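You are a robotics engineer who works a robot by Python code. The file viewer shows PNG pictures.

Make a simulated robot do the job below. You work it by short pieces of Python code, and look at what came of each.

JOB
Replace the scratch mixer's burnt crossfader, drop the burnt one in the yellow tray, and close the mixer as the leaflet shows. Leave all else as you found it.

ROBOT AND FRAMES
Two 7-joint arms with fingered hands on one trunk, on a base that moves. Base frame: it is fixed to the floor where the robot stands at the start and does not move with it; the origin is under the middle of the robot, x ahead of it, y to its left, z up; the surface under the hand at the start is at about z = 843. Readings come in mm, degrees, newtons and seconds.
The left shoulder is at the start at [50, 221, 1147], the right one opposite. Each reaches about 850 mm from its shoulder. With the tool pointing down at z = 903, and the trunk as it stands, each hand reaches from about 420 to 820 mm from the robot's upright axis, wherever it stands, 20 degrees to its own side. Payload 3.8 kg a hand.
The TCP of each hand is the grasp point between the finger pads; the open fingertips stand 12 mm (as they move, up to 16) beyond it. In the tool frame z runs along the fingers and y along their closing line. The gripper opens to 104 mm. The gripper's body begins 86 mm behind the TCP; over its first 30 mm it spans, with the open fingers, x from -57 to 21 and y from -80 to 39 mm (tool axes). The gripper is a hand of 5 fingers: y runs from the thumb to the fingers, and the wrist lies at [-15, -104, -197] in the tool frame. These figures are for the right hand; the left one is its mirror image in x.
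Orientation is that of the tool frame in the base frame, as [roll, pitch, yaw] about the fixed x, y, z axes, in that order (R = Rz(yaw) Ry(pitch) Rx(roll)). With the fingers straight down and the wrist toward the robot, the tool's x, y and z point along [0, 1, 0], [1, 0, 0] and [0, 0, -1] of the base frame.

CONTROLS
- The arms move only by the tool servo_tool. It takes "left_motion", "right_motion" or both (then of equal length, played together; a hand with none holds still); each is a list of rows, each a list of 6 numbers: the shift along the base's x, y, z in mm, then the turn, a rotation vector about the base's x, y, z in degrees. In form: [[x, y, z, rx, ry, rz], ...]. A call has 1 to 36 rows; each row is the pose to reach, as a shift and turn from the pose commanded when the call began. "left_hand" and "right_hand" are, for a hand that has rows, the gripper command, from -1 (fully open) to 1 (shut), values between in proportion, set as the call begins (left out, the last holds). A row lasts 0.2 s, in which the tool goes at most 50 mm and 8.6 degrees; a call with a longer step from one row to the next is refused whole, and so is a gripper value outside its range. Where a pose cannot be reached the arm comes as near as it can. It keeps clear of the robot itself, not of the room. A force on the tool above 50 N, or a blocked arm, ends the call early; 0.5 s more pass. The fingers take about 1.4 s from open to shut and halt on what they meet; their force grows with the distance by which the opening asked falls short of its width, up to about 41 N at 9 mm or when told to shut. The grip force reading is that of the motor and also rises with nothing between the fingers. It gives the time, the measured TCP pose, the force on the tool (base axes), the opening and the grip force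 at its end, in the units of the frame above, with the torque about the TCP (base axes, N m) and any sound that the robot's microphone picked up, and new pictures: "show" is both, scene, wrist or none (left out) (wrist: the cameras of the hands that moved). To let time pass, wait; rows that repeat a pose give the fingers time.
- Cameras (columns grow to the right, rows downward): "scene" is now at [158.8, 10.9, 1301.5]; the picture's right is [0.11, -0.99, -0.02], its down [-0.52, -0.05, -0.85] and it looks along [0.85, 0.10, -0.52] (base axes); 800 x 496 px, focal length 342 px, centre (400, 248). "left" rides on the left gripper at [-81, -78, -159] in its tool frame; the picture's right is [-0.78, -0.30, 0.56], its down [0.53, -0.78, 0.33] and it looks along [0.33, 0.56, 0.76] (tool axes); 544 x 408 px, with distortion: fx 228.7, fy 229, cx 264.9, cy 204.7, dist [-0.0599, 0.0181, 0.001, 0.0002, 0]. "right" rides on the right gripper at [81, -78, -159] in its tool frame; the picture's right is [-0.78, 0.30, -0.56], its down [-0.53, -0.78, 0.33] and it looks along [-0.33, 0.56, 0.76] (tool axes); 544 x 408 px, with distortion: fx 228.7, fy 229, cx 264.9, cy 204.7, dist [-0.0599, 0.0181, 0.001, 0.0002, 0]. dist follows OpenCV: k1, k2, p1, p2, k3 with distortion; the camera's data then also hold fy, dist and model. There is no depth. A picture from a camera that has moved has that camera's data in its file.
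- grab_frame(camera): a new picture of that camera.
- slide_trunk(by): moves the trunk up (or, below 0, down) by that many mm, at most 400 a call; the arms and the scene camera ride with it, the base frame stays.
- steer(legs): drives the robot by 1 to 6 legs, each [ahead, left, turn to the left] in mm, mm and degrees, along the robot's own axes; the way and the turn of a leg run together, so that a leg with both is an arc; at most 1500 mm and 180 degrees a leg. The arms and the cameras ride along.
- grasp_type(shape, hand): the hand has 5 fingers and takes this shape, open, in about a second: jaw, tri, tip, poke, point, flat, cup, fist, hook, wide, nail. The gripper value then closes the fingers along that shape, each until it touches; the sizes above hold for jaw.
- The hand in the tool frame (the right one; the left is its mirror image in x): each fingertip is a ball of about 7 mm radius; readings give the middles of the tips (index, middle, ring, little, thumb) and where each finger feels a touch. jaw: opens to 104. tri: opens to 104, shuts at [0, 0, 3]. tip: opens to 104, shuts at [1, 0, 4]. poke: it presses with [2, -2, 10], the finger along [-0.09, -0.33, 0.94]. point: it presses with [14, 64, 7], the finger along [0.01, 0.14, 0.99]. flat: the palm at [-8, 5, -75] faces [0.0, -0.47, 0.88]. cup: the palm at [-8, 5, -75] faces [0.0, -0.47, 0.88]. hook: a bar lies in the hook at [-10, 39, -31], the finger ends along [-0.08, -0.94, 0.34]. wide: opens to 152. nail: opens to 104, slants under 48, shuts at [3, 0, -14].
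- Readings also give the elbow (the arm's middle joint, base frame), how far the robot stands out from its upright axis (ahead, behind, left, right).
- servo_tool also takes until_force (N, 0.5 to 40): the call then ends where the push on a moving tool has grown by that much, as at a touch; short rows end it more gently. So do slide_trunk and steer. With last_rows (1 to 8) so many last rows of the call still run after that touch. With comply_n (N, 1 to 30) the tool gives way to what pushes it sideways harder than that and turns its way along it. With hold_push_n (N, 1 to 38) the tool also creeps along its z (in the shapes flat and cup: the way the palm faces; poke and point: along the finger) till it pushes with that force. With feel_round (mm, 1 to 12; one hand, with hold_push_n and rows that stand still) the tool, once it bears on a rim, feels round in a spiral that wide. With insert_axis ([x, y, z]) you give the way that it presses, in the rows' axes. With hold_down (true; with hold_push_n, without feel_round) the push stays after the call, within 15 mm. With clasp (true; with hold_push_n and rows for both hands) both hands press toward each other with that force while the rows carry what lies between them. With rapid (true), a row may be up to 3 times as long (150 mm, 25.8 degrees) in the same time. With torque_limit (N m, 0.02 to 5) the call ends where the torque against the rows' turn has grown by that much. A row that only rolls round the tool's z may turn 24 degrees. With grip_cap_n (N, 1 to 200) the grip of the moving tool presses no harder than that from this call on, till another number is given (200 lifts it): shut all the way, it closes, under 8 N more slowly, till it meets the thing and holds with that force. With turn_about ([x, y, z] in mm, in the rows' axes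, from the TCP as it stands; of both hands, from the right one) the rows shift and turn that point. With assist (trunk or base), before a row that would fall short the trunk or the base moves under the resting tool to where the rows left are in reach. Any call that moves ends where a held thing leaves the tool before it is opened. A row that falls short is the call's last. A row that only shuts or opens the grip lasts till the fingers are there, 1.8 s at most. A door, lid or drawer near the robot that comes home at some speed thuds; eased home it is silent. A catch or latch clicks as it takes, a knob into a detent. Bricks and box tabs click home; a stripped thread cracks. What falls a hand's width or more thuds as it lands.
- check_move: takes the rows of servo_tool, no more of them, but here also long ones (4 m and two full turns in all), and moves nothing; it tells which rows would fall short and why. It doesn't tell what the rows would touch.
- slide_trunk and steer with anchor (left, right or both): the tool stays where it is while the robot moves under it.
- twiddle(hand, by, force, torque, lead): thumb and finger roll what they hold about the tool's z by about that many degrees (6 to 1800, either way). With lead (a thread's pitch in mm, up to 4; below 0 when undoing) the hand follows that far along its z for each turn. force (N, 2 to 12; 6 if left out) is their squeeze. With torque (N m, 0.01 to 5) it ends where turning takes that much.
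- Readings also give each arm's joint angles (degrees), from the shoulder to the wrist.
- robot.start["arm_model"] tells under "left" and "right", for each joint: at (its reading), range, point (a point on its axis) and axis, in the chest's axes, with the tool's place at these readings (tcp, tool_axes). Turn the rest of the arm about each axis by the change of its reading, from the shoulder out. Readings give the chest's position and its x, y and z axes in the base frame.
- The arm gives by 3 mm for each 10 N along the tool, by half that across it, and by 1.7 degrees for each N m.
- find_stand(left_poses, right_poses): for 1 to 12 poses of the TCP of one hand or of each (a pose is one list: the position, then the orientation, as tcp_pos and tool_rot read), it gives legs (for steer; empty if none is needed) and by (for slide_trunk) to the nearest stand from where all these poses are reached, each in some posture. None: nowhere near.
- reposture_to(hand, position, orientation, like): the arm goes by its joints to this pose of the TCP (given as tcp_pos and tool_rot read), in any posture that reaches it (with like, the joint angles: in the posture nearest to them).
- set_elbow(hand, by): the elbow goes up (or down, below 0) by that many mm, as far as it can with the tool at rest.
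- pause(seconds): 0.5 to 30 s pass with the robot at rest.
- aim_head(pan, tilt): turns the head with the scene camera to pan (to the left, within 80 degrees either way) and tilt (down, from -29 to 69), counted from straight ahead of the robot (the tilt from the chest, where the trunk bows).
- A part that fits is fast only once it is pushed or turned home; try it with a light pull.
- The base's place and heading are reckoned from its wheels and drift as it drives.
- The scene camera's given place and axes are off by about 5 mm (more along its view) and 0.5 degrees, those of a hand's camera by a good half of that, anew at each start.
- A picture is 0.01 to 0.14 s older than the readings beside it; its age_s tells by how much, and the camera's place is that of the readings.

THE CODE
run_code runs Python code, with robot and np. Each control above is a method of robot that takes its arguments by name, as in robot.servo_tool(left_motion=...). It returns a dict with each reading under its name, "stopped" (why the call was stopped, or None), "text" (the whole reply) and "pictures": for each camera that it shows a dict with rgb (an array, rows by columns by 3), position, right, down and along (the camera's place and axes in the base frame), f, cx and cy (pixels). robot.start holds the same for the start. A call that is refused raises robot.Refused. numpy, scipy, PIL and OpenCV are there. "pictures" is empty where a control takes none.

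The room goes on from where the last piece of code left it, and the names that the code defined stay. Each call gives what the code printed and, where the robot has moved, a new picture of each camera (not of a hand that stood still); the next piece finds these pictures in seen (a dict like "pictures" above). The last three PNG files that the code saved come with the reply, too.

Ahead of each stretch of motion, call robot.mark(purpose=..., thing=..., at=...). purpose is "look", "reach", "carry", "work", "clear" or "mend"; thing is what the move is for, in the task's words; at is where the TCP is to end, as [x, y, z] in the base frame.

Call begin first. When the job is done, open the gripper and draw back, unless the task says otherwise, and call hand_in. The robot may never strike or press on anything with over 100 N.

Request:
begin()

```text
The code runs in /workdir/runs/start0.
clock: 0.0
left_tcp_pos: [486.8, 181.4, 997.9]
left_tool_rot: [180.0, 0.1, 90.0]
left_wrist_force: [-1.3, 0.3, 1.4]
left_ft_torque: [-0.01, 0.03, -0.02]
left_finger_gap: 103.8
left_finger_force: 0.0
left_shape: jaw
left_fingertips: [[-6.1, 57.9, 3.1], [10.5, 59.5, 4.1], [27.3, 60.1, -0.3], [42.7, 56.7, -18.9], [-0.3, -58.9, 1.7]]
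left_joint angles: [46.5, 34.7, -21.8, 125.8, 34.7, -109.2, 38.0]
left_elbow: [225.5, 379.7, 969.9]
right_tcp_pos: [434.7, -161.8, 1092.7]
right_tool_rot: [180.0, 0.0, 89.9]
right_wrist_force: [-0.5, 0.1, -0.7]
right_ft_torque: [0.02, -0.01, -0.01]
right_finger_gap: 103.6
right_finger_force: 0.1
right_shape: jaw
right_fingertips: [[6.1, 57.5, 3.0], [-10.5, 59.3, 4.4], [-28.3, 58.9, 0.1], [-42.8, 57.5, -19.1], [0.1, -59.0, 2.1]]
right_joint angles: [80.9, 51.8, -42.8, 129.9, -114.1, 108.5, -119.3]
right_elbow: [242.4, -438.2, 1110.0]
trunk travel left (down, up): [-225.0, 231.0]
robot x, y, heading: [-2.7, -0.7, 0.2]
stands out: [563.0, 324.0, 453.0, 513.0]
chest position: [11.8, -0.6, 1152.8]
chest axes: [[0.99, 0.0, -0.1411], [0.0, 1.0, 0.0], [0.1411, 0.0, 0.99]]
head pan, tilt: [6.5, 23.5]
at 0 s; pictures: scene, right, left
```

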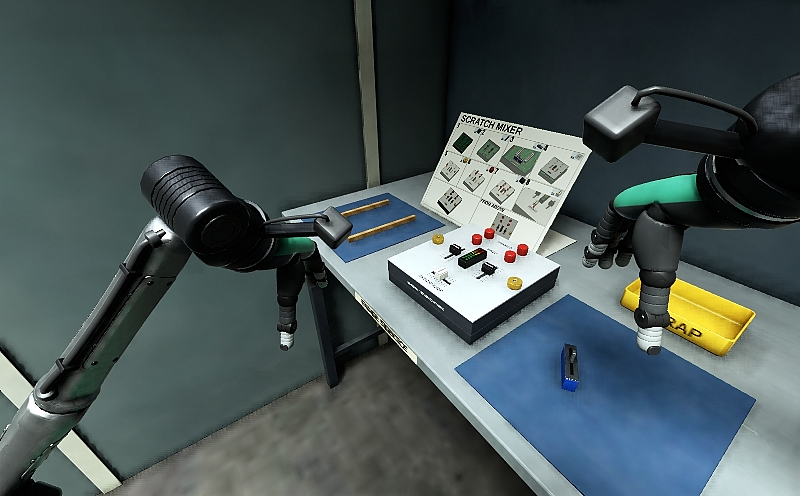

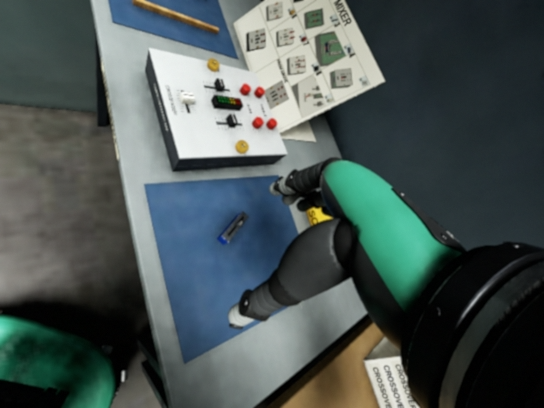

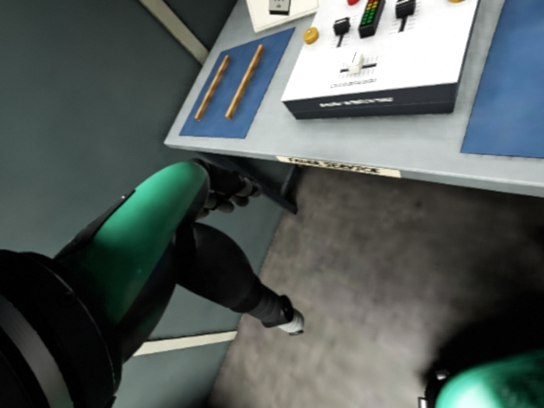

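```python
from PIL import Image
import cv2, os
print(os.getcwd())
print(robot.start.keys())
P=robot.start['pictures']
for k,v in P.items():
    print(k,{a:(b if a!='rgb' else b.shape) for a,b in v.items()})
def zoom(pic,box,s,name):
    im=Image.fromarray(pic['rgb'] if isinstance(pic,dict) else pic).crop(box)
    im=im.resize((int(im.width*s),int(im.height*s)),Image.LANCZOS); im.save(name)
zoom(P['scene'],(410,100,610,270),6,'a.png')
zoom(P['scene'],(370,210,600,400),5,'b.png')
zoom(P['right'],(130,0,400,260),4,'c.png')
print(robot.start['arm_model'])
```

```text
/workdir/runs/start0
dict_keys(['stopped', 'text', 'clock', 'left_tcp_pos', 'left_tool_rot', 'left_wrist_force', 'left_ft_torque', 'left_finger_gap', 'left_finger_force', 'left_shape', 'left_fingertips', 'left_joint angles', 'left_elbow', 'right_tcp_pos', 'right_tool_rot', 'right_wrist_force', 'right_ft_torque', 'right_finger_gap', 'right_finger_force', 'right_shape', 'right_fingertips', 'right_joint angles', 'right_elbow', 'trunk travel left (down, up)', 'robot x, y, heading', 'stands out', 'chest position', 'chest axes', 'head pan, tilt', 'pictures', 'arm_model'])
scene {'position': array([ 158.8,   10.9, 1301.5]), 'right': array([ 0.1123, -0.9935, -0.016 ]), 'down': array([-0.5217, -0.0452, -0.8519]), 'along': array([ 0.8457,  0.104 , -0.5234]), 'f': 342.0, 'cx': 400.0, 'cy': 248.0, 'age_s': 0.037, 'rgb': (496, 800, 3)}
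right {'position': array([ 357.1,  -80.9, 1253.5]), 'right': array([ 0.2971, -0.7761,  0.5562]), 'down': array([-0.7769, -0.5351, -0.3317]), 'along': array([ 0.5552, -0.3336, -0.762 ]), 'f': 228.7, 'cx': 264.9, 'cy': 204.7, 'fy': 229.0, 'dist': array([-0.0599,  0.0181,  0.001 ,  0.0002,  0.    ]), 'model': 'radial', 'age_s': 0.044, 'rgb': (408, 544, 3)}
left {'position': array([ 408.5,   98.4, 1155.8]), 'right': array([-0.2972, -0.7765, -0.5556]), 'down': array([-0.7774,  0.5347, -0.3313]), 'along': array([ 0.5544,  0.3334, -0.7626]), 'f': 228.7, 'cx': 264.9, 'cy': 204.7, 'fy': 229.0, 'dist': array([-0.0599,  0.0181,  0.001 ,  0.0002,  0.    ]), 'model': 'radial', 'age_s': 0.029, 'rgb': (408, 544, 3)}
{'left': {'at': [46.55, 34.69, -21.81, 125.82, 34.7, -109.2, 37.96], 'range': [[-66.0, 170.0], [-23.0, 147.0], [-147.0, 147.0], [2.0, 144.0], [-164.0, 164.0], [-115.0, 115.0], [-172.0, 172.0]], 'point': [[39.7, 152.1, 0.2], [39.7, 221.1, 0.2], [92.0, 271.0, -49.3], [237.5, 378.3, -149.2], [296.2, 325.7, -73.9], [361.5, 196.2, 95.5], [400.5, 196.2, 56.7]], 'axis': [[0.0, -1.0, 0.0], [0.6875, 0.0, 0.7261], [-0.5971, -0.5691, 0.5653], [0.1283, -0.7634, -0.633], [-0.2927, 0.5807, -0.7597], [-0.434, -0.7886, -0.4356], [-0.7084, 0.0, 0.7058]], 'slides': [False, False, False, False, False, False, False], 'tcp': [492.7, 181.2, -85.0], 'tool_axes': [[-0.0001, 1.0, -0.0001], [0.99, 0.0002, 0.1409], [0.1409, -0.0001, -0.99]]}, 'right': {'at': [80.89, 51.85, -42.82, 129.91, -114.1, 108.54, -119.33], 'range': [[-66.0, 170.0], [-23.0, 147.0], [-147.0, 147.0], [2.0, 144.0], [-164.0, 164.0], [-115.0, 115.0], [-172.0, 172.0]], 'point': [[39.7, -152.1, 0.2], [39.7, -221.1, 0.2], [93.1, -290.0, -8.3], [236.9, -438.3, -9.4], [273.7, -361.4, 58.6], [296.5, -177.1, 182.1], [335.5, -177.1, 143.2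]], 'axis': [[0.0, -1.0, 0.0], [-0.1581, 0.0, -0.9874], [0.61, -0.7864, -0.0977], [-0.462, -0.4531, 0.7624], [0.1025, 0.8266, 0.5534], [-0.6154, 0.4898, -0.6175], [0.7083, 0.0, -0.7059]], 'slides': [False, False, False, False, False, False, False], 'tcp': [427.7, -162.1, 1.5], 'tool_axes': [[0.0, 1.0, 0.0], [0.99, 0.0, 0.1409], [0.1409, 0.0, -0.99]]}}
at 0 s; pictures: a.png, b.png, c.png
```

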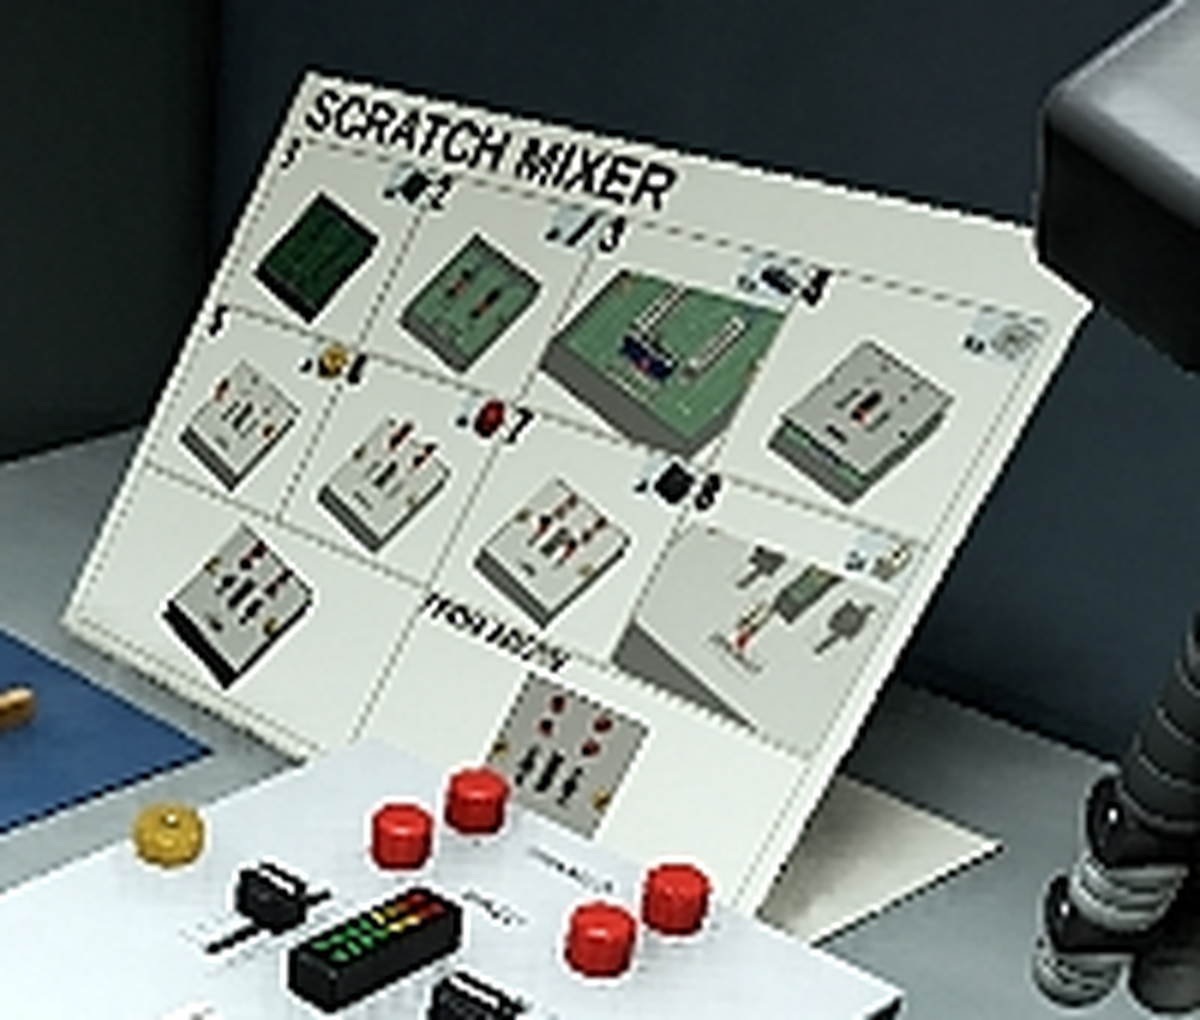

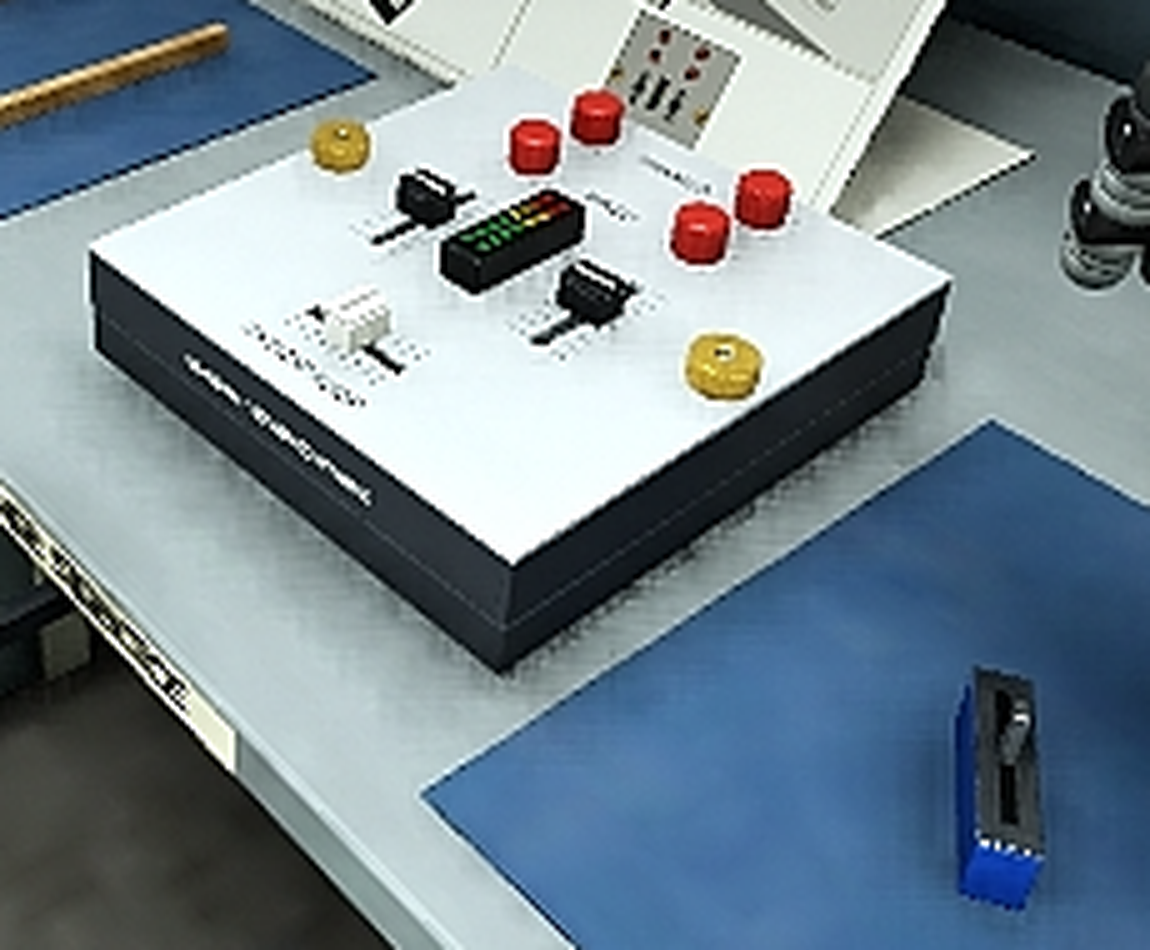

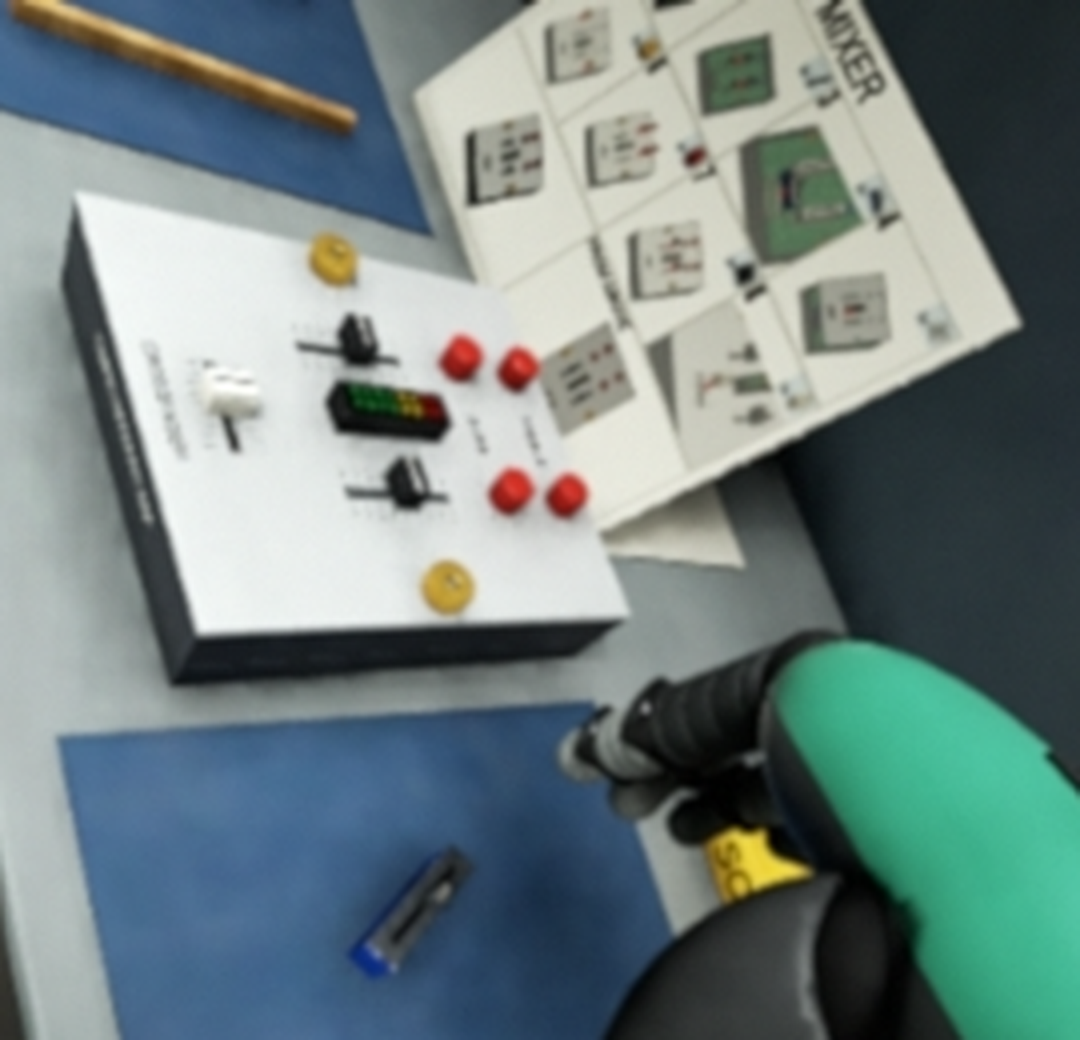

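```python
np.set_printoptions(precision=1,suppress=True,linewidth=160)
from scipy.spatial.transform import Rotation as Rot
def Kd(p):
    K=np.array([[p['f'],0,p['cx']],[0,p.get('fy',p['f']),p['cy']],[0,0,1.]])
    d=np.array(p.get('dist',np.zeros(5)),float)
    return K,d
def Rc(p):
    return np.array([p['right'],p['down'],p['along']]).T
def ray(p,u,v):
    K,d=Kd(p)
    x=cv2.undistortPoints(np.array([[[u,v]]],float),K,d)[0,0]
    r=Rc(p)@np.array([x[0],x[1],1]); return np.array(p['position'],float),r/np.linalg.norm(r)
def onz(p,u,v,z):
    o,r=ray(p,u,v); return o+r*(z-o[2])/r[2]
def proj(p,X):
    X=np.atleast_2d(np.array(X,float))
    K,d=Kd(p); c=(X-p['position'])@Rc(p)
    uv,_=cv2.projectPoints(c.reshape(-1,1,3),np.zeros(3),np.zeros(3),K,d)
    return uv.reshape(-1,2)
def tri(obs):
    A=np.zeros((3,3));b=np.zeros(3);L=[]
    for p,u,v in obs:
        o,r=ray(p,u,v);M=np.eye(3)-np.outer(r,r);A+=M;b+=M@o;L.append((o,M))
    X=np.linalg.solve(A,b)
    return X,[round(float(np.linalg.norm(M@(X-o))),1) for o,M in L]
S=P['scene'];Rr=P['right'];Ll=P['left']
sb=lambda x,y:(370+x/5-0.5,210+y/5-0.5)
rc=lambda x,y:(130+x/4-0.5,y/4-0.5)
pts={'FL':((90,247),(78,193)),'FR':((513,563),(197,636)),'BR':((951,281),(630,616)),'nutL':((341,134),(338,250)),'nutR':((724,353),(452,577)),'FRb':((503,673),(173,684)),'mat1':((421,794),(58,738)),'mat2':((993,420),(592,703)),
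'k1':((534,133),(465,352)),'k2':((597,103),(522,364)),'k3':((700,218),(514,485)),'k4':((763,184),(570,491)),'wc':((358,305),(236,385)),'b1':((430,181),(364,333)),'b2':((598,276),(414,478))}
G={}
for k,(a,b) in pts.items():
    X,e=tri([(S,*sb(*a)),(Rr,*rc(*b))]);G[k]=X;print(k,X,e)
print(np.linalg.norm(G['FL']-G['FR']),np.linalg.norm(G['BR']-G['FR']))
d=G['FL']-G['FR'];print(np.degrees(np.arctan2(d[1],d[0])))
d=G['BR']-G['FR'];print(np.degrees(np.arctan2(d[1],d[0])))
for n,uv in dict(edge1=(284,212),edge2=(545,495),mat3=(756,400),matL1=(345,262),matL2=(445,225),matL3=(388,193),dow1a=(343,215),dow1b=(388,201),dow2a=(349,239),dow2b=(414,217),tray1=(621,303),tray2=(722,356),fader=(570,375),leaf=(577,241)).items():
    print(n,onz(S,*uv,843))
```

```text
FL [765.1 114.  900. ] [2.6, 2.6]
FR [594.8 -54.  892.9] [1.8, 1.8]
BR [ 810.9 -256.9  872.6] [3.1, 3.1]
nutL [839.6   9.1 918.8] [2.8, 2.8]
nutR [ 704.7 -137.9  905.7] [3.5, 3.5]
FRb [600.8 -55.1 835.3] [3.1, 3.1]
mat1 [548.9 -27.1 828.7] [1.1, 1.1]
mat2 [ 770.1 -273.   828.6] [2.8, 2.8]
k1 [838.6 -76.5 923.2] [2.2, 2.2]
k2 [ 864.1 -106.6  925.7] [1.9, 1.9]
k3 [ 779.1 -139.5  919.2] [2.4, 2.4]
k4 [ 805.6 -169.4  921. ] [2.3, 2.3]
wc [713.2  -0.2 912.7] [2.0, 2.0]
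b1 [792.4 -29.5 923.4] [2.1, 2.1]
b2 [730.2 -92.8 920.7] [2.5, 2.5]
239.27571532432057 297.1118884831829
44.61489028230571
-43.209409621101514
edge1 [1082.1  488.1  843. ]
edge2 [ 365.6 -129.1  843. ]
mat3 [ 523.5 -463.4  843. ]
matL1 [824.1 227.  843. ]
matL2 [1035.8  -12.3  843. ]
matL3 [1258.8  184.5  843. ]
dow1a [1076.1  297.3  843. ]
dow1b [1191.   174.8  843. ]
dow2a [933.7 243.9 843. ]
dow2b [1079.8   80.1  843. ]
tray1 [ 729.2 -361.8  843. ]
tray2 [ 605.5 -469.3  843. ]
fader [ 541.6 -209.   843. ]
leaf [ 974.2 -354.   843. ]
at 0 s; pictures: none, as the robot has not moved
```

```python
def ortho(p,z,org,ang,size,s,name=None):
    # top view; up = direction ang; org = centre
    a=np.radians(ang);u=np.array([np.cos(a),np.sin(a),0]);v=np.array([-np.sin(a),np.cos(a),0])
    W,H=int(size[0]*s),int(size[1]*s)
    jj,ii=np.meshgrid(np.arange(W),np.arange(H))
    X=np.array([org[0],org[1],z])+((H/2-ii)/s)[...,None]*u+((W/2-jj)/s)[...,None]*v
    c=(X.reshape(-1,3)-p['position'])@Rc(p)
    K,d=Kd(p);x=c[:,0]/c[:,2];y=c[:,1]/c[:,2];r2=x*x+y*y
    f=1+d[0]*r2+d[1]*r2*r2+d[4]*r2**3
    xd=x*f+2*d[2]*x*y+d[3]*(r2+2*x*x);yd=y*f+d[2]*(r2+2*y*y)+2*d[3]*x*y
    mx=(K[0,0]*xd+K[0,2]);my=(K[1,1]*yd+K[1,2]);mx[(c[:,2]<=0)|(r2>4)]=-9
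    im=cv2.remap(p['rgb'],mx.reshape(H,W).astype('f4'),my.reshape(H,W).astype('f4'),cv2.INTER_CUBIC)
    if name: Image.fromarray(im).save(name)
    return im
def grid(im,c,size,s,step=100,col=(255,255,0)):
    im=im.copy();H,W=im.shape[:2]
    for uu in np.arange(np.ceil((c[0]-size[1]/2)/step)*step,c[0]+size[1]/2,step):
        i=int(round(H/2-(uu-c[0])*s));cv2.line(im,(0,i),(W,i),col,1);cv2.putText(im,str(int(uu)),(2,i-2),0,0.45,(255,0,255),1)
    for vv in np.arange(np.ceil((c[1]-size[0]/2)/step)*step,c[1]+size[0]/2,step):
        j=int(round(W/2-(vv-c[1])*s));cv2.line(im,(j,0),(j,H),col,1);cv2.putText(im,str(int(vv)),(j+2,12),0,0.45,(255,0,255),1)
    return im
a=np.radians(-45);U=np.array([np.cos(a),np.sin(a)]);V=np.array([-np.sin(a),np.cos(a)])
c=(650,550)
for p,n in ((S,'a'),(Rr,'b'),(Ll,'c')):
    im=ortho(p,843,c[0]*U+c[1]*V,-45,(1400,800),1)
    Image.fromarray(grid(im,c,(1400,800),1)).save(n+'.png')
```

```text
at 0 s; pictures: a.png, b.png, c.png
```

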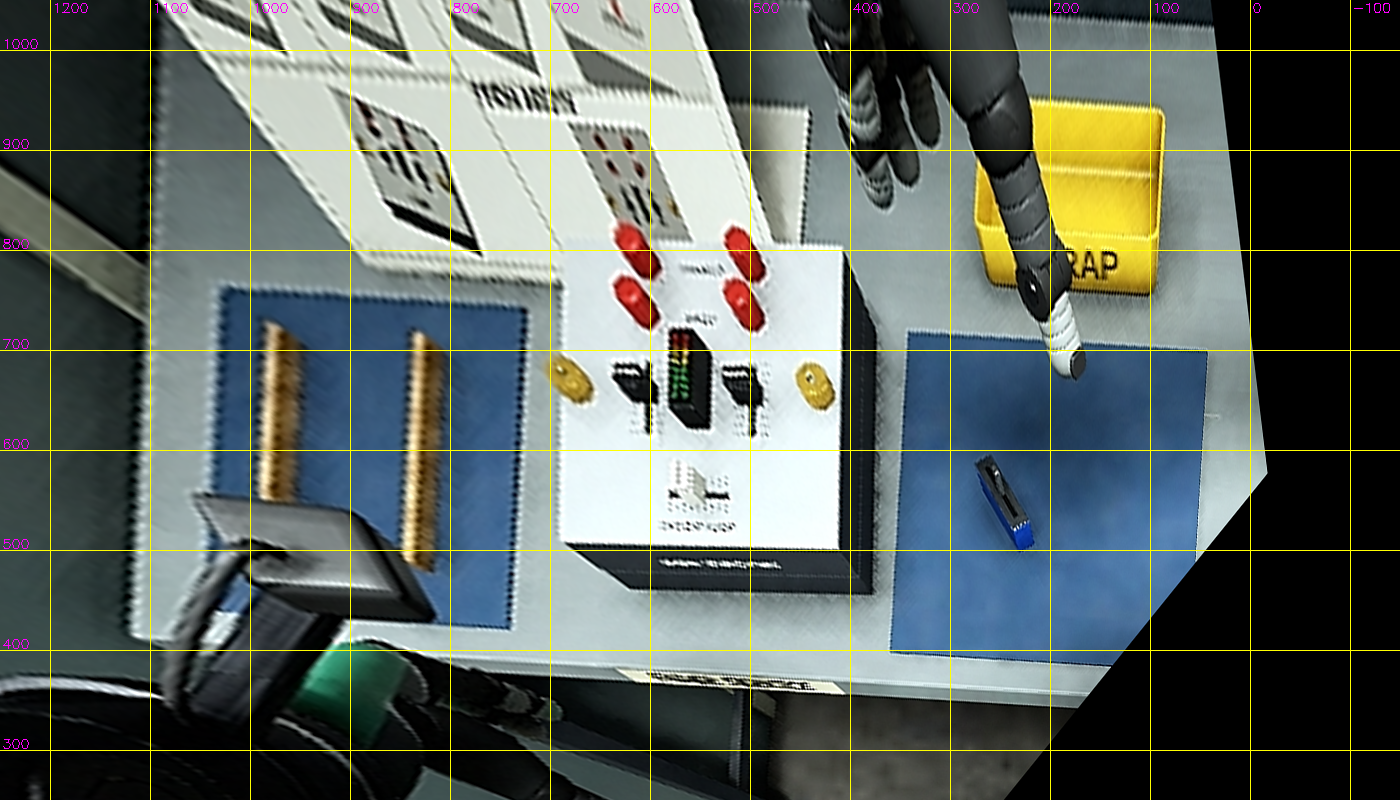

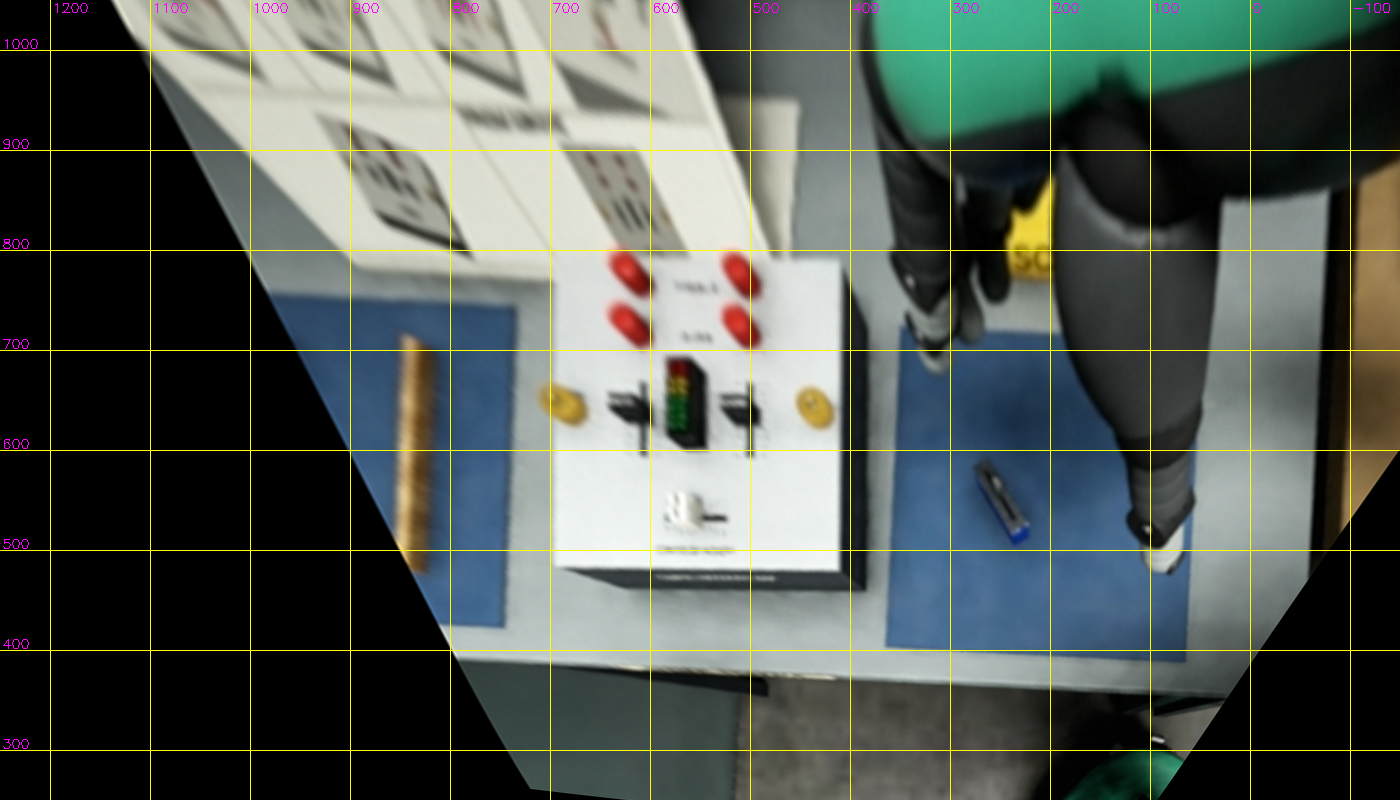

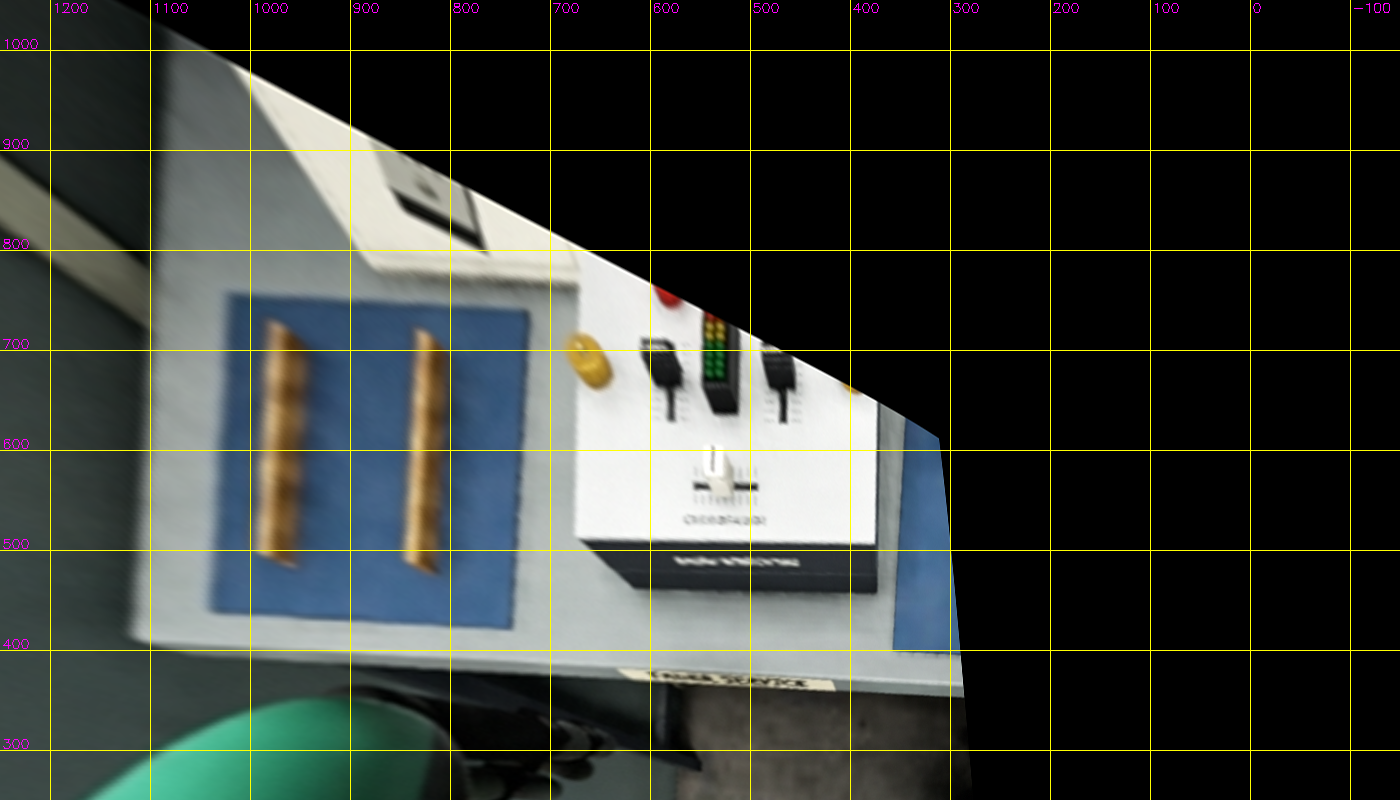

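```python
c=(200,500)
ims=[]
for p,n in ((S,'a'),(Rr,'b'),(Ll,'c')):
    im=ortho(p,0,c[0]*U+c[1]*V,-45,(2400,1800),0.4)
    Image.fromarray(grid(im,c,(2400,1800),0.4,200)).save(n+'.png')
def Rm(rot): return Rot.from_euler('xyz',rot,degrees=True)
def chk(hand,pos,rot,r0=robot.start):
    p0=np.array(r0[hand+'_tcp_pos']);R0=Rm(r0[hand+'_tool_rot'])
    row=list(np.array(pos)-p0)+list((Rm(rot)*R0.inv()).as_rotvec(degrees=True))
    return robot.check_move(**{hand+'_motion':[[float(x) for x in row]]})['text']
for pos,yaw in [((490,5,905),0),((490,5,905),45),((490,5,905),90),((490,5,870),0),((680,50,910),0),((680,50,910),60),((680,50,910),90),((580,105,905),0),((580,105,905),30),((450,-200,855),0),((650,-380,855),0),((800,-310,930),0),((530,-240,855),-60)]:
    print(pos,yaw,chk('right',pos,[180,0,90+yaw]))
for pos,yaw in [((580,5,910),0),((580,5,910),-90),((590,400,890),-90),((590,400,890),0)]:
    print('L',pos,yaw,chk('left',pos,[180,0,90+yaw]))
```

```text
(490, 5, 905) 0 every row is in reach
right fingertips at the last pose, as now bent (base frame): [[548.0, 11.0, 903.0], [549.0, -6.0, 902.0], [549.0, -23.0, 906.0], [547.0, -38.0, 925.0], [431.0, 5.0, 904.0]]
(490, 5, 905) 45 every row is in reach
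right fingertips at the last pose, as now bent (base frame): [[527.0, 50.0, 903.0], [540.0, 39.0, 902.0], [552.0, 27.0, 906.0], [561.0, 15.0, 925.0], [448.0, -37.0, 904.0]]
(490, 5, 905) 90 right hand would fall short: row 1 (row 1: joint 7 at its end (1 is at the shoulder); short by 93.0 mm and 33.0 degrees; another posture of the arm reaches the last pose; with assist the robot looks for a place from which the rows are in reach)
right fingertips at the last pose, as now bent (base frame): [[484.0, 63.0, 903.0], [501.0, 64.0, 902.0], [518.0, 64.0, 906.0], [533.0, 62.0, 925.0], [490.0, -54.0, 904.0]]
(490, 5, 870) 0 every row is in reach
right fingertips at the last pose, as now bent (base frame): [[548.0, 11.0, 868.0], [549.0, -6.0, 867.0], [549.0, -23.0, 871.0], [547.0, -38.0, 890.0], [431.0, 5.0, 869.0]]
(680, 50, 910) 0 every row is in reach
right fingertips at the last pose, as now bent (base frame): [[738.0, 56.0, 908.0], [739.0, 39.0, 907.0], [739.0, 22.0, 911.0], [737.0, 7.0, 930.0], [621.0, 50.0, 909.0]]
(680, 50, 910) 60 right hand would fall short: row 1 (row 1: joint 7 at its end (1 is at the shoulder); short by 94.0 mm and 16.0 degrees; another posture of the arm reaches the last pose; with assist the robot looks for a place from which the rows are in reach)
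right fingertips at the last pose, as now bent (base frame): [[704.0, 103.0, 908.0], [719.0, 95.0, 907.0], [734.0, 87.0, 911.0], [746.0, 78.0, 930.0], [651.0, -1.0, 909.0]]
(680, 50, 910) 90 right hand would fall short: row 1 (row 1: joint 7 at its end (1 is at the shoulder); short by 175.0 mm and 42.0 degrees; the last pose is in reach with the trunk moved by -150.0 mm; with assist the robot looks for a place from which the rows are in reach)
right fingertips at the last pose, as now bent (base frame): [[674.0, 108.0, 908.0], [691.0, 109.0, 907.0], [708.0, 109.0, 911.0], [723.0, 107.0, 930.0], [680.0, -9.0, 909.0]]
(580, 105, 905) 0 every row is in reach
right fingertips at the last pose, as now bent (base frame): [[638.0, 111.0, 903.0], [639.0, 94.0, 902.0], [639.0, 77.0, 906.0], [637.0, 62.0, 925.0], [521.0, 105.0, 904.0]]
(580, 105, 905) 30 every row is in reach
right fingertips at the last pose, as now bent (base frame): [[627.0, 139.0, 903.0], [637.0, 125.0, 902.0], [645.0, 110.0, 906.0], [651.0, 96.0, 925.0], [529.0, 75.0, 904.0]]
(450, -200, 855) 0 every row is in reach
right fingertips at the last pose, as now bent (base frame): [[508.0, -194.0, 853.0], [509.0, -211.0, 852.0], [509.0, -228.0, 856.0], [507.0, -243.0, 875.0], [391.0, -200.0, 854.0]]
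(650, -380, 855) 0 every row is in reach
right fingertips at the last pose, as now bent (base frame): [[708.0, -374.0, 853.0], [709.0, -391.0, 852.0], [709.0, -408.0, 856.0], [707.0, -423.0, 875.0], [591.0, -380.0, 854.0]]
(800, -310, 930) 0 right hand would fall short: row 1 (row 1: joint 7 at its end (1 is at the shoulder); short by 46.0 mm and 0.0 degrees; the last pose is in reach with the trunk moved by -100.0 mm; with assist the robot looks for a place from which the rows are in reach)
right fingertips at the last pose, as now bent (base frame): [[858.0, -304.0, 928.0], [859.0, -321.0, 927.0], [859.0, -338.0, 931.0], [857.0, -353.0, 950.0], [741.0, -310.0, 929.0]]
(530, -240, 855) -60 every row is in reach
right fingertips at the last pose, as now bent (base frame): [[564.0, -287.0, 853.0], [550.0, -297.0, 852.0], [535.0, -305.0, 856.0], [521.0, -311.0, 875.0], [500.0, -189.0, 854.0]]
L (580, 5, 910) 0 every row is in reach
left fingertips at the last pose, as now bent (base frame): [[638.0, -1.0, 908.0], [639.0, 16.0, 907.0], [640.0, 33.0, 911.0], [637.0, 48.0, 930.0], [521.0, 5.0, 909.0]]
L (580, 5, 910) -90 every row is in reach
left fingertips at the last pose, as now bent (base frame): [[574.0, -53.0, 908.0], [591.0, -54.0, 907.0], [608.0, -55.0, 911.0], [623.0, -52.0, 930.0], [580.0, 64.0, 909.0]]
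L (590, 400, 890) -90 every row is in reach
left fingertips at the last pose, as now bent (base frame): [[584.0, 342.0, 888.0], [601.0, 341.0, 887.0], [618.0, 340.0, 891.0], [633.0, 343.0, 910.0], [590.0, 459.0, 889.0]]
L (590, 400, 890) 0 every row is in reach
left fingertips at the last pose, as now bent (base frame): [[648.0, 394.0, 888.0], [649.0, 411.0, 887.0], [650.0, 428.0, 891.0], [647.0, 443.0, 910.0], [531.0, 400.0, 889.0]]
at 0 s; pictures: scene, a.png, b.png, c.png
```

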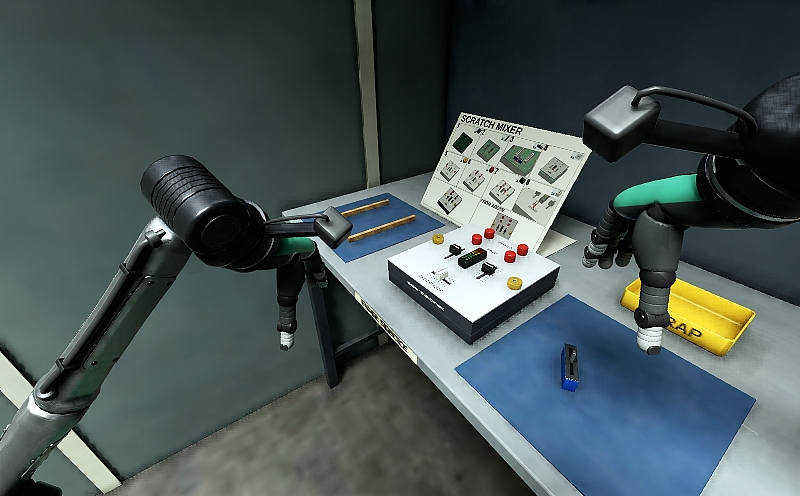

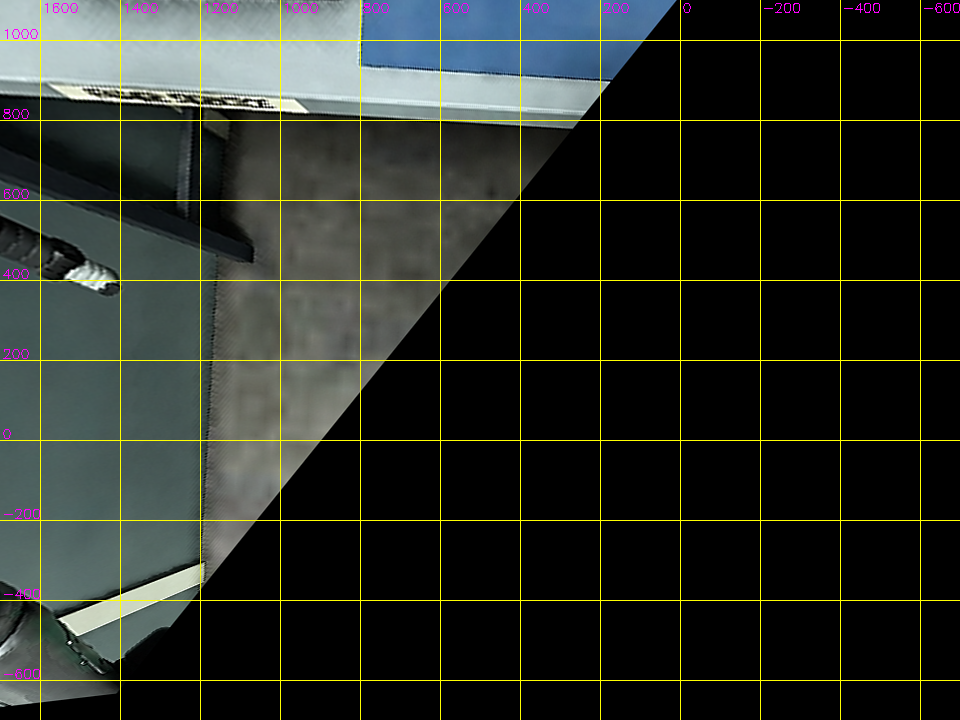

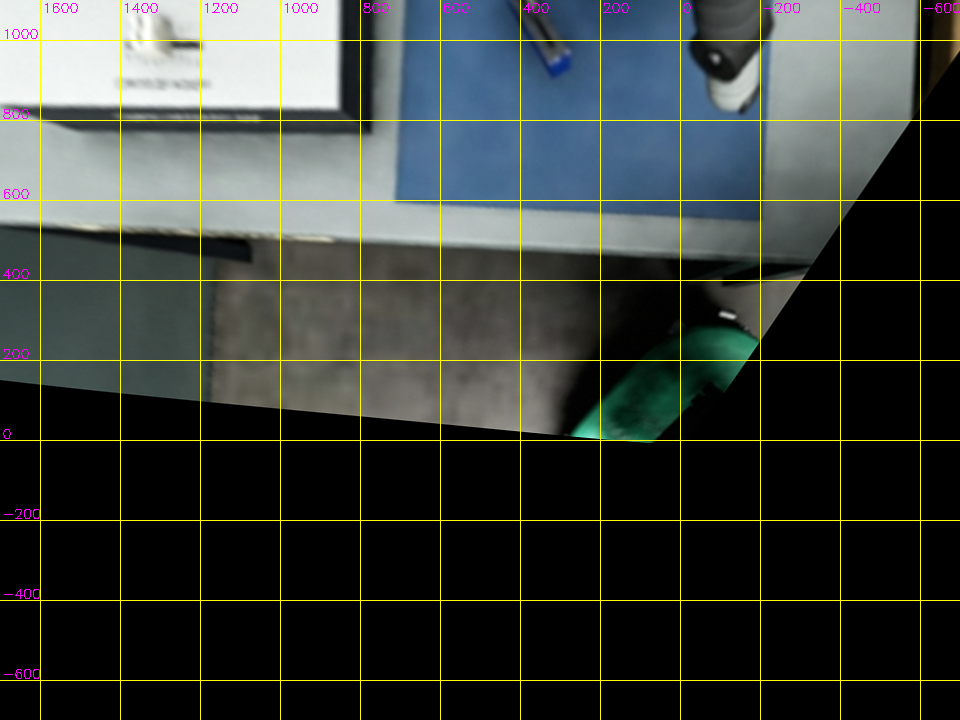

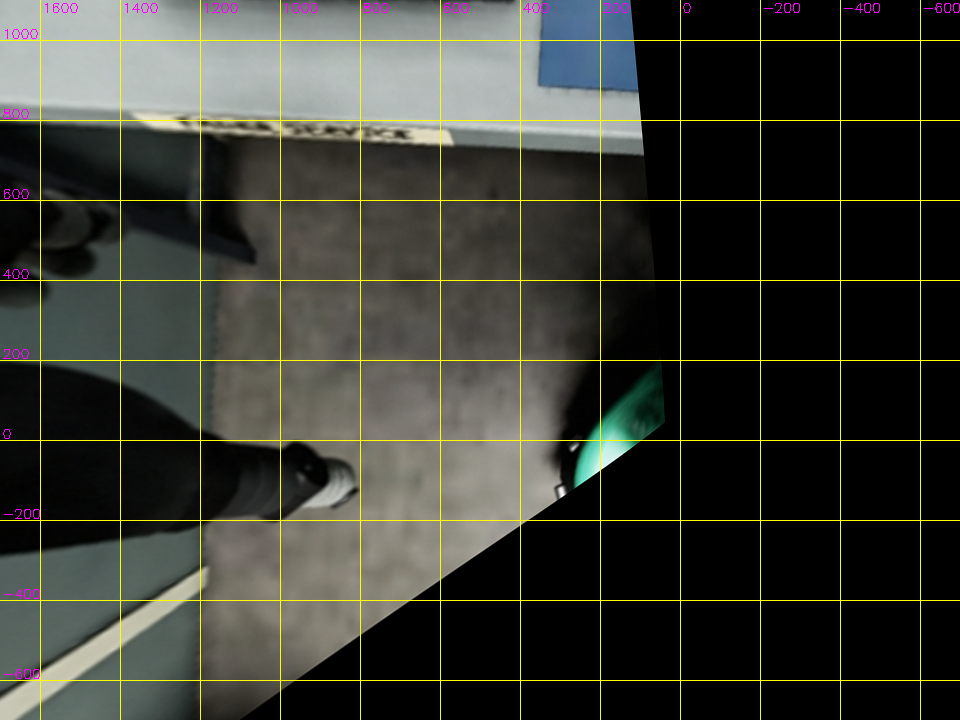

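```python
D=25*U+490*V-np.array([-2.7,-0.7]);th=np.radians(-46.2)
a=-th/2-np.radians(0.2);v=np.array([[np.cos(a),-np.sin(a)],[np.sin(a),np.cos(a)]])@D*(th/2)/np.sin(th/2)
print(D,v)
robot.mark(purpose="reach",thing="scratch mixer",at=[550,-60,1093])
r=robot.steer(legs=[[float(v[0]),float(v[1]),-46.2]])
print(r['text'])
r=robot.aim_head(pan=0,tilt=35)
print(r['text'])
```

```text
[366.9 329.5] [215.5 458.6]
clock: 3.4
left_tcp_pos: [835.6, 122.3, 997.3]
left_tool_rot: [-179.8, 0.0, 45.8]
left_wrist_force: [-0.4, 0.4, 0.4]
left_ft_torque: [0.0, 0.03, 0.04]
left_finger_gap: 103.8
left_finger_force: 0.0
left_shape: jaw
left_fingertips: [[-6.1, 57.9, 3.1], [10.5, 59.5, 4.1], [27.3, 60.1, -0.3], [42.7, 56.7, -18.9], [-0.3, -58.9, 1.7]]
left_joint angles: [46.5, 34.7, -21.8, 125.8, 34.7, -109.2, 38.0]
left_elbow: [785.1, 447.4, 971.5]
right_tcp_pos: [559.6, -87.0, 1093.7]
right_tool_rot: [-179.9, 0.0, 45.9]
right_wrist_force: [0.3, 0.3, -0.4]
right_ft_torque: [0.04, 0.01, 0.01]
right_finger_gap: 103.6
right_finger_force: 0.0
right_shape: jaw
right_fingertips: [[6.1, 57.5, 3.0], [-10.5, 59.3, 4.4], [-28.3, 58.9, 0.1], [-42.8, 57.5, -19.1], [0.1, -59.0, 2.1]]
right_joint angles: [80.9, 51.8, -42.8, 129.9, -114.1, 108.5, -119.3]
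right_elbow: [227.6, -154.1, 1110.5]
trunk travel left (down, up): [-225.0, 231.0]
robot x, y, heading: [361.5, 330.2, -44.2]
stands out: [563.0, 327.0, 454.0, 513.0]
chest position: [368.6, 325.0, 1152.4]
chest axes: [[0.7098, -0.69, -0.1414], [0.697, 0.7171, -0.0008], [0.1019, -0.098, 0.9899]]
head pan, tilt: [6.5, 23.5]
clock: 4.5
left_tcp_pos: [836.2, 121.6, 998.0]
left_tool_rot: [-179.9, 0.0, 45.8]
left_wrist_force: [-0.6, -0.1, 0.7]
left_ft_torque: [-0.01, 0.01, -0.02]
left_finger_gap: 103.8
left_finger_force: 0.1
left_shape: jaw
left_fingertips: [[-6.1, 57.9, 3.1], [10.5, 59.5, 4.1], [27.3, 60.1, -0.3], [42.7, 56.7, -18.9], [-0.3, -58.9, 1.7]]
left_joint angles: [46.5, 34.7, -21.8, 125.8, 34.7, -109.2, 38.0]
left_elbow: [785.1, 447.4, 971.5]
right_tcp_pos: [559.2, -88.1, 1092.6]
right_tool_rot: [-180.0, 0.0, 45.9]
right_wrist_force: [-0.1, -0.5, 0.1]
right_ft_torque: [-0.02, -0.01, -0.03]
right_finger_gap: 103.6
right_finger_force: 0.0
right_shape: jaw
right_fingertips: [[6.1, 57.5, 3.0], [-10.5, 59.3, 4.4], [-28.3, 58.9, 0.1], [-42.8, 57.5, -19.1], [0.1, -59.0, 2.1]]
right_joint angles: [80.9, 51.8, -42.8, 129.9, -114.1, 108.5, -119.3]
right_elbow: [230.2, -151.6, 1110.1]
trunk travel left (down, up): [-225.0, 231.0]
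robot x, y, heading: [361.2, 330.0, -44.2]
stands out: [563.0, 327.0, 453.0, 513.0]
chest position: [368.1, 324.2, 1151.4]
chest axes: [[0.71, -0.6899, -0.141], [0.6969, 0.7172, 0.0], [0.1012, -0.0983, 0.99]]
head pan, tilt: [0.1, 35.0]
at 4 s; pictures: scene, right, left
```

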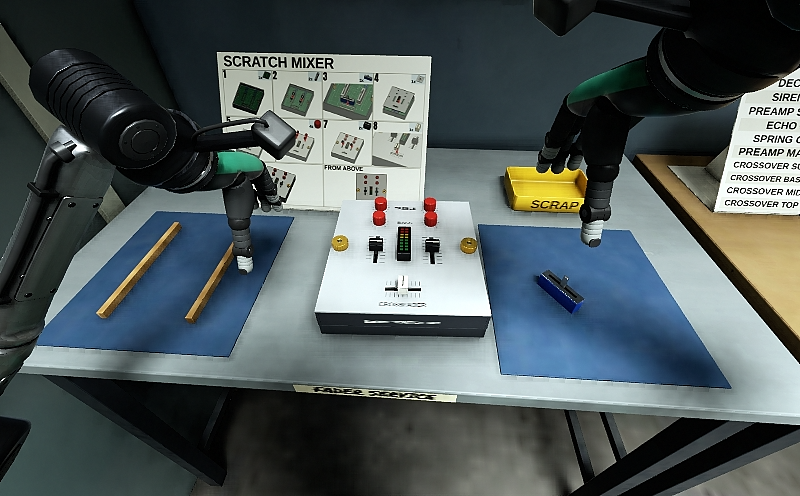

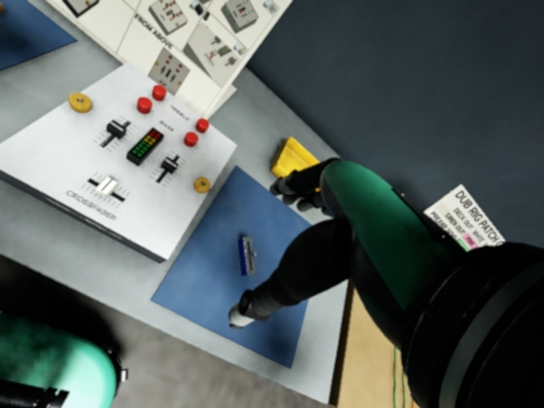

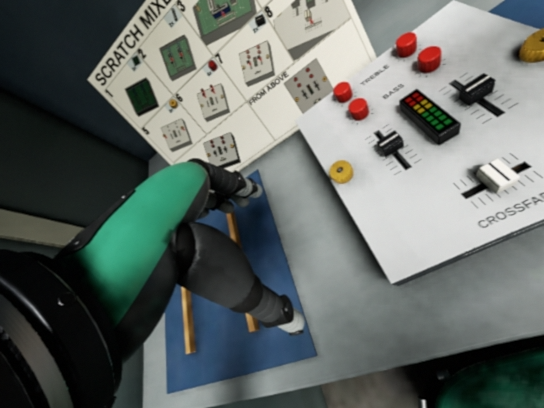

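```python
S1,R1,L1=seen['scene'],seen['right'],seen['left']
def stack(cam,n=6):
    ps=[robot.grab_frame(camera=cam)['pictures'][cam] for i in range(n)]
    p=dict(ps[-1]);p['rgb']=np.mean([q['rgb'].astype(float) for q in ps],0).round().astype('u1');return p
zoom(S1,(210,45,440,215),6,'a.png')
zoom(S1,(300,185,610,345),5,'b.png')
zoom(L1,(280,0,544,290),4,'c.png')
for p in (S1,R1,L1): print({a:b for a,b in p.items() if a!='rgb'})
```

```text
{'position': array([ 468.8,  225.9, 1283.5]), 'right': array([-0.7, -0.7, -0. ]), 'down': array([-0.5,  0.5, -0.7]), 'along': array([ 0.5, -0.5, -0.7]), 'f': 342.0, 'cx': 400.0, 'cy': 248.0, 'age_s': 0.033}
{'position': array([ 559.7,   24.4, 1252.6]), 'right': array([-0.3, -0.8,  0.6]), 'down': array([-0.9,  0.2, -0.3]), 'along': array([ 0.2, -0.6, -0.8]), 'f': 228.7, 'cx': 264.9, 'cy': 204.7, 'fy': 229.0, 'dist': array([-0.1,  0. ,  0. ,  0. ,  0. ]), 'model': 'radial', 'age_s': 0.039}
{'position': array([ 720.5,  118.1, 1156.3]), 'right': array([-0.8, -0.3, -0.6]), 'down': array([-0.2,  0.9, -0.3]), 'along': array([ 0.6, -0.1, -0.8]), 'f': 228.7, 'cx': 264.9, 'cy': 204.7, 'fy': 229.0, 'dist': array([-0.1,  0. ,  0. ,  0. ,  0. ]), 'model': 'radial', 'age_s': 0.025}
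at 4 s; pictures: a.png, b.png, c.png
```

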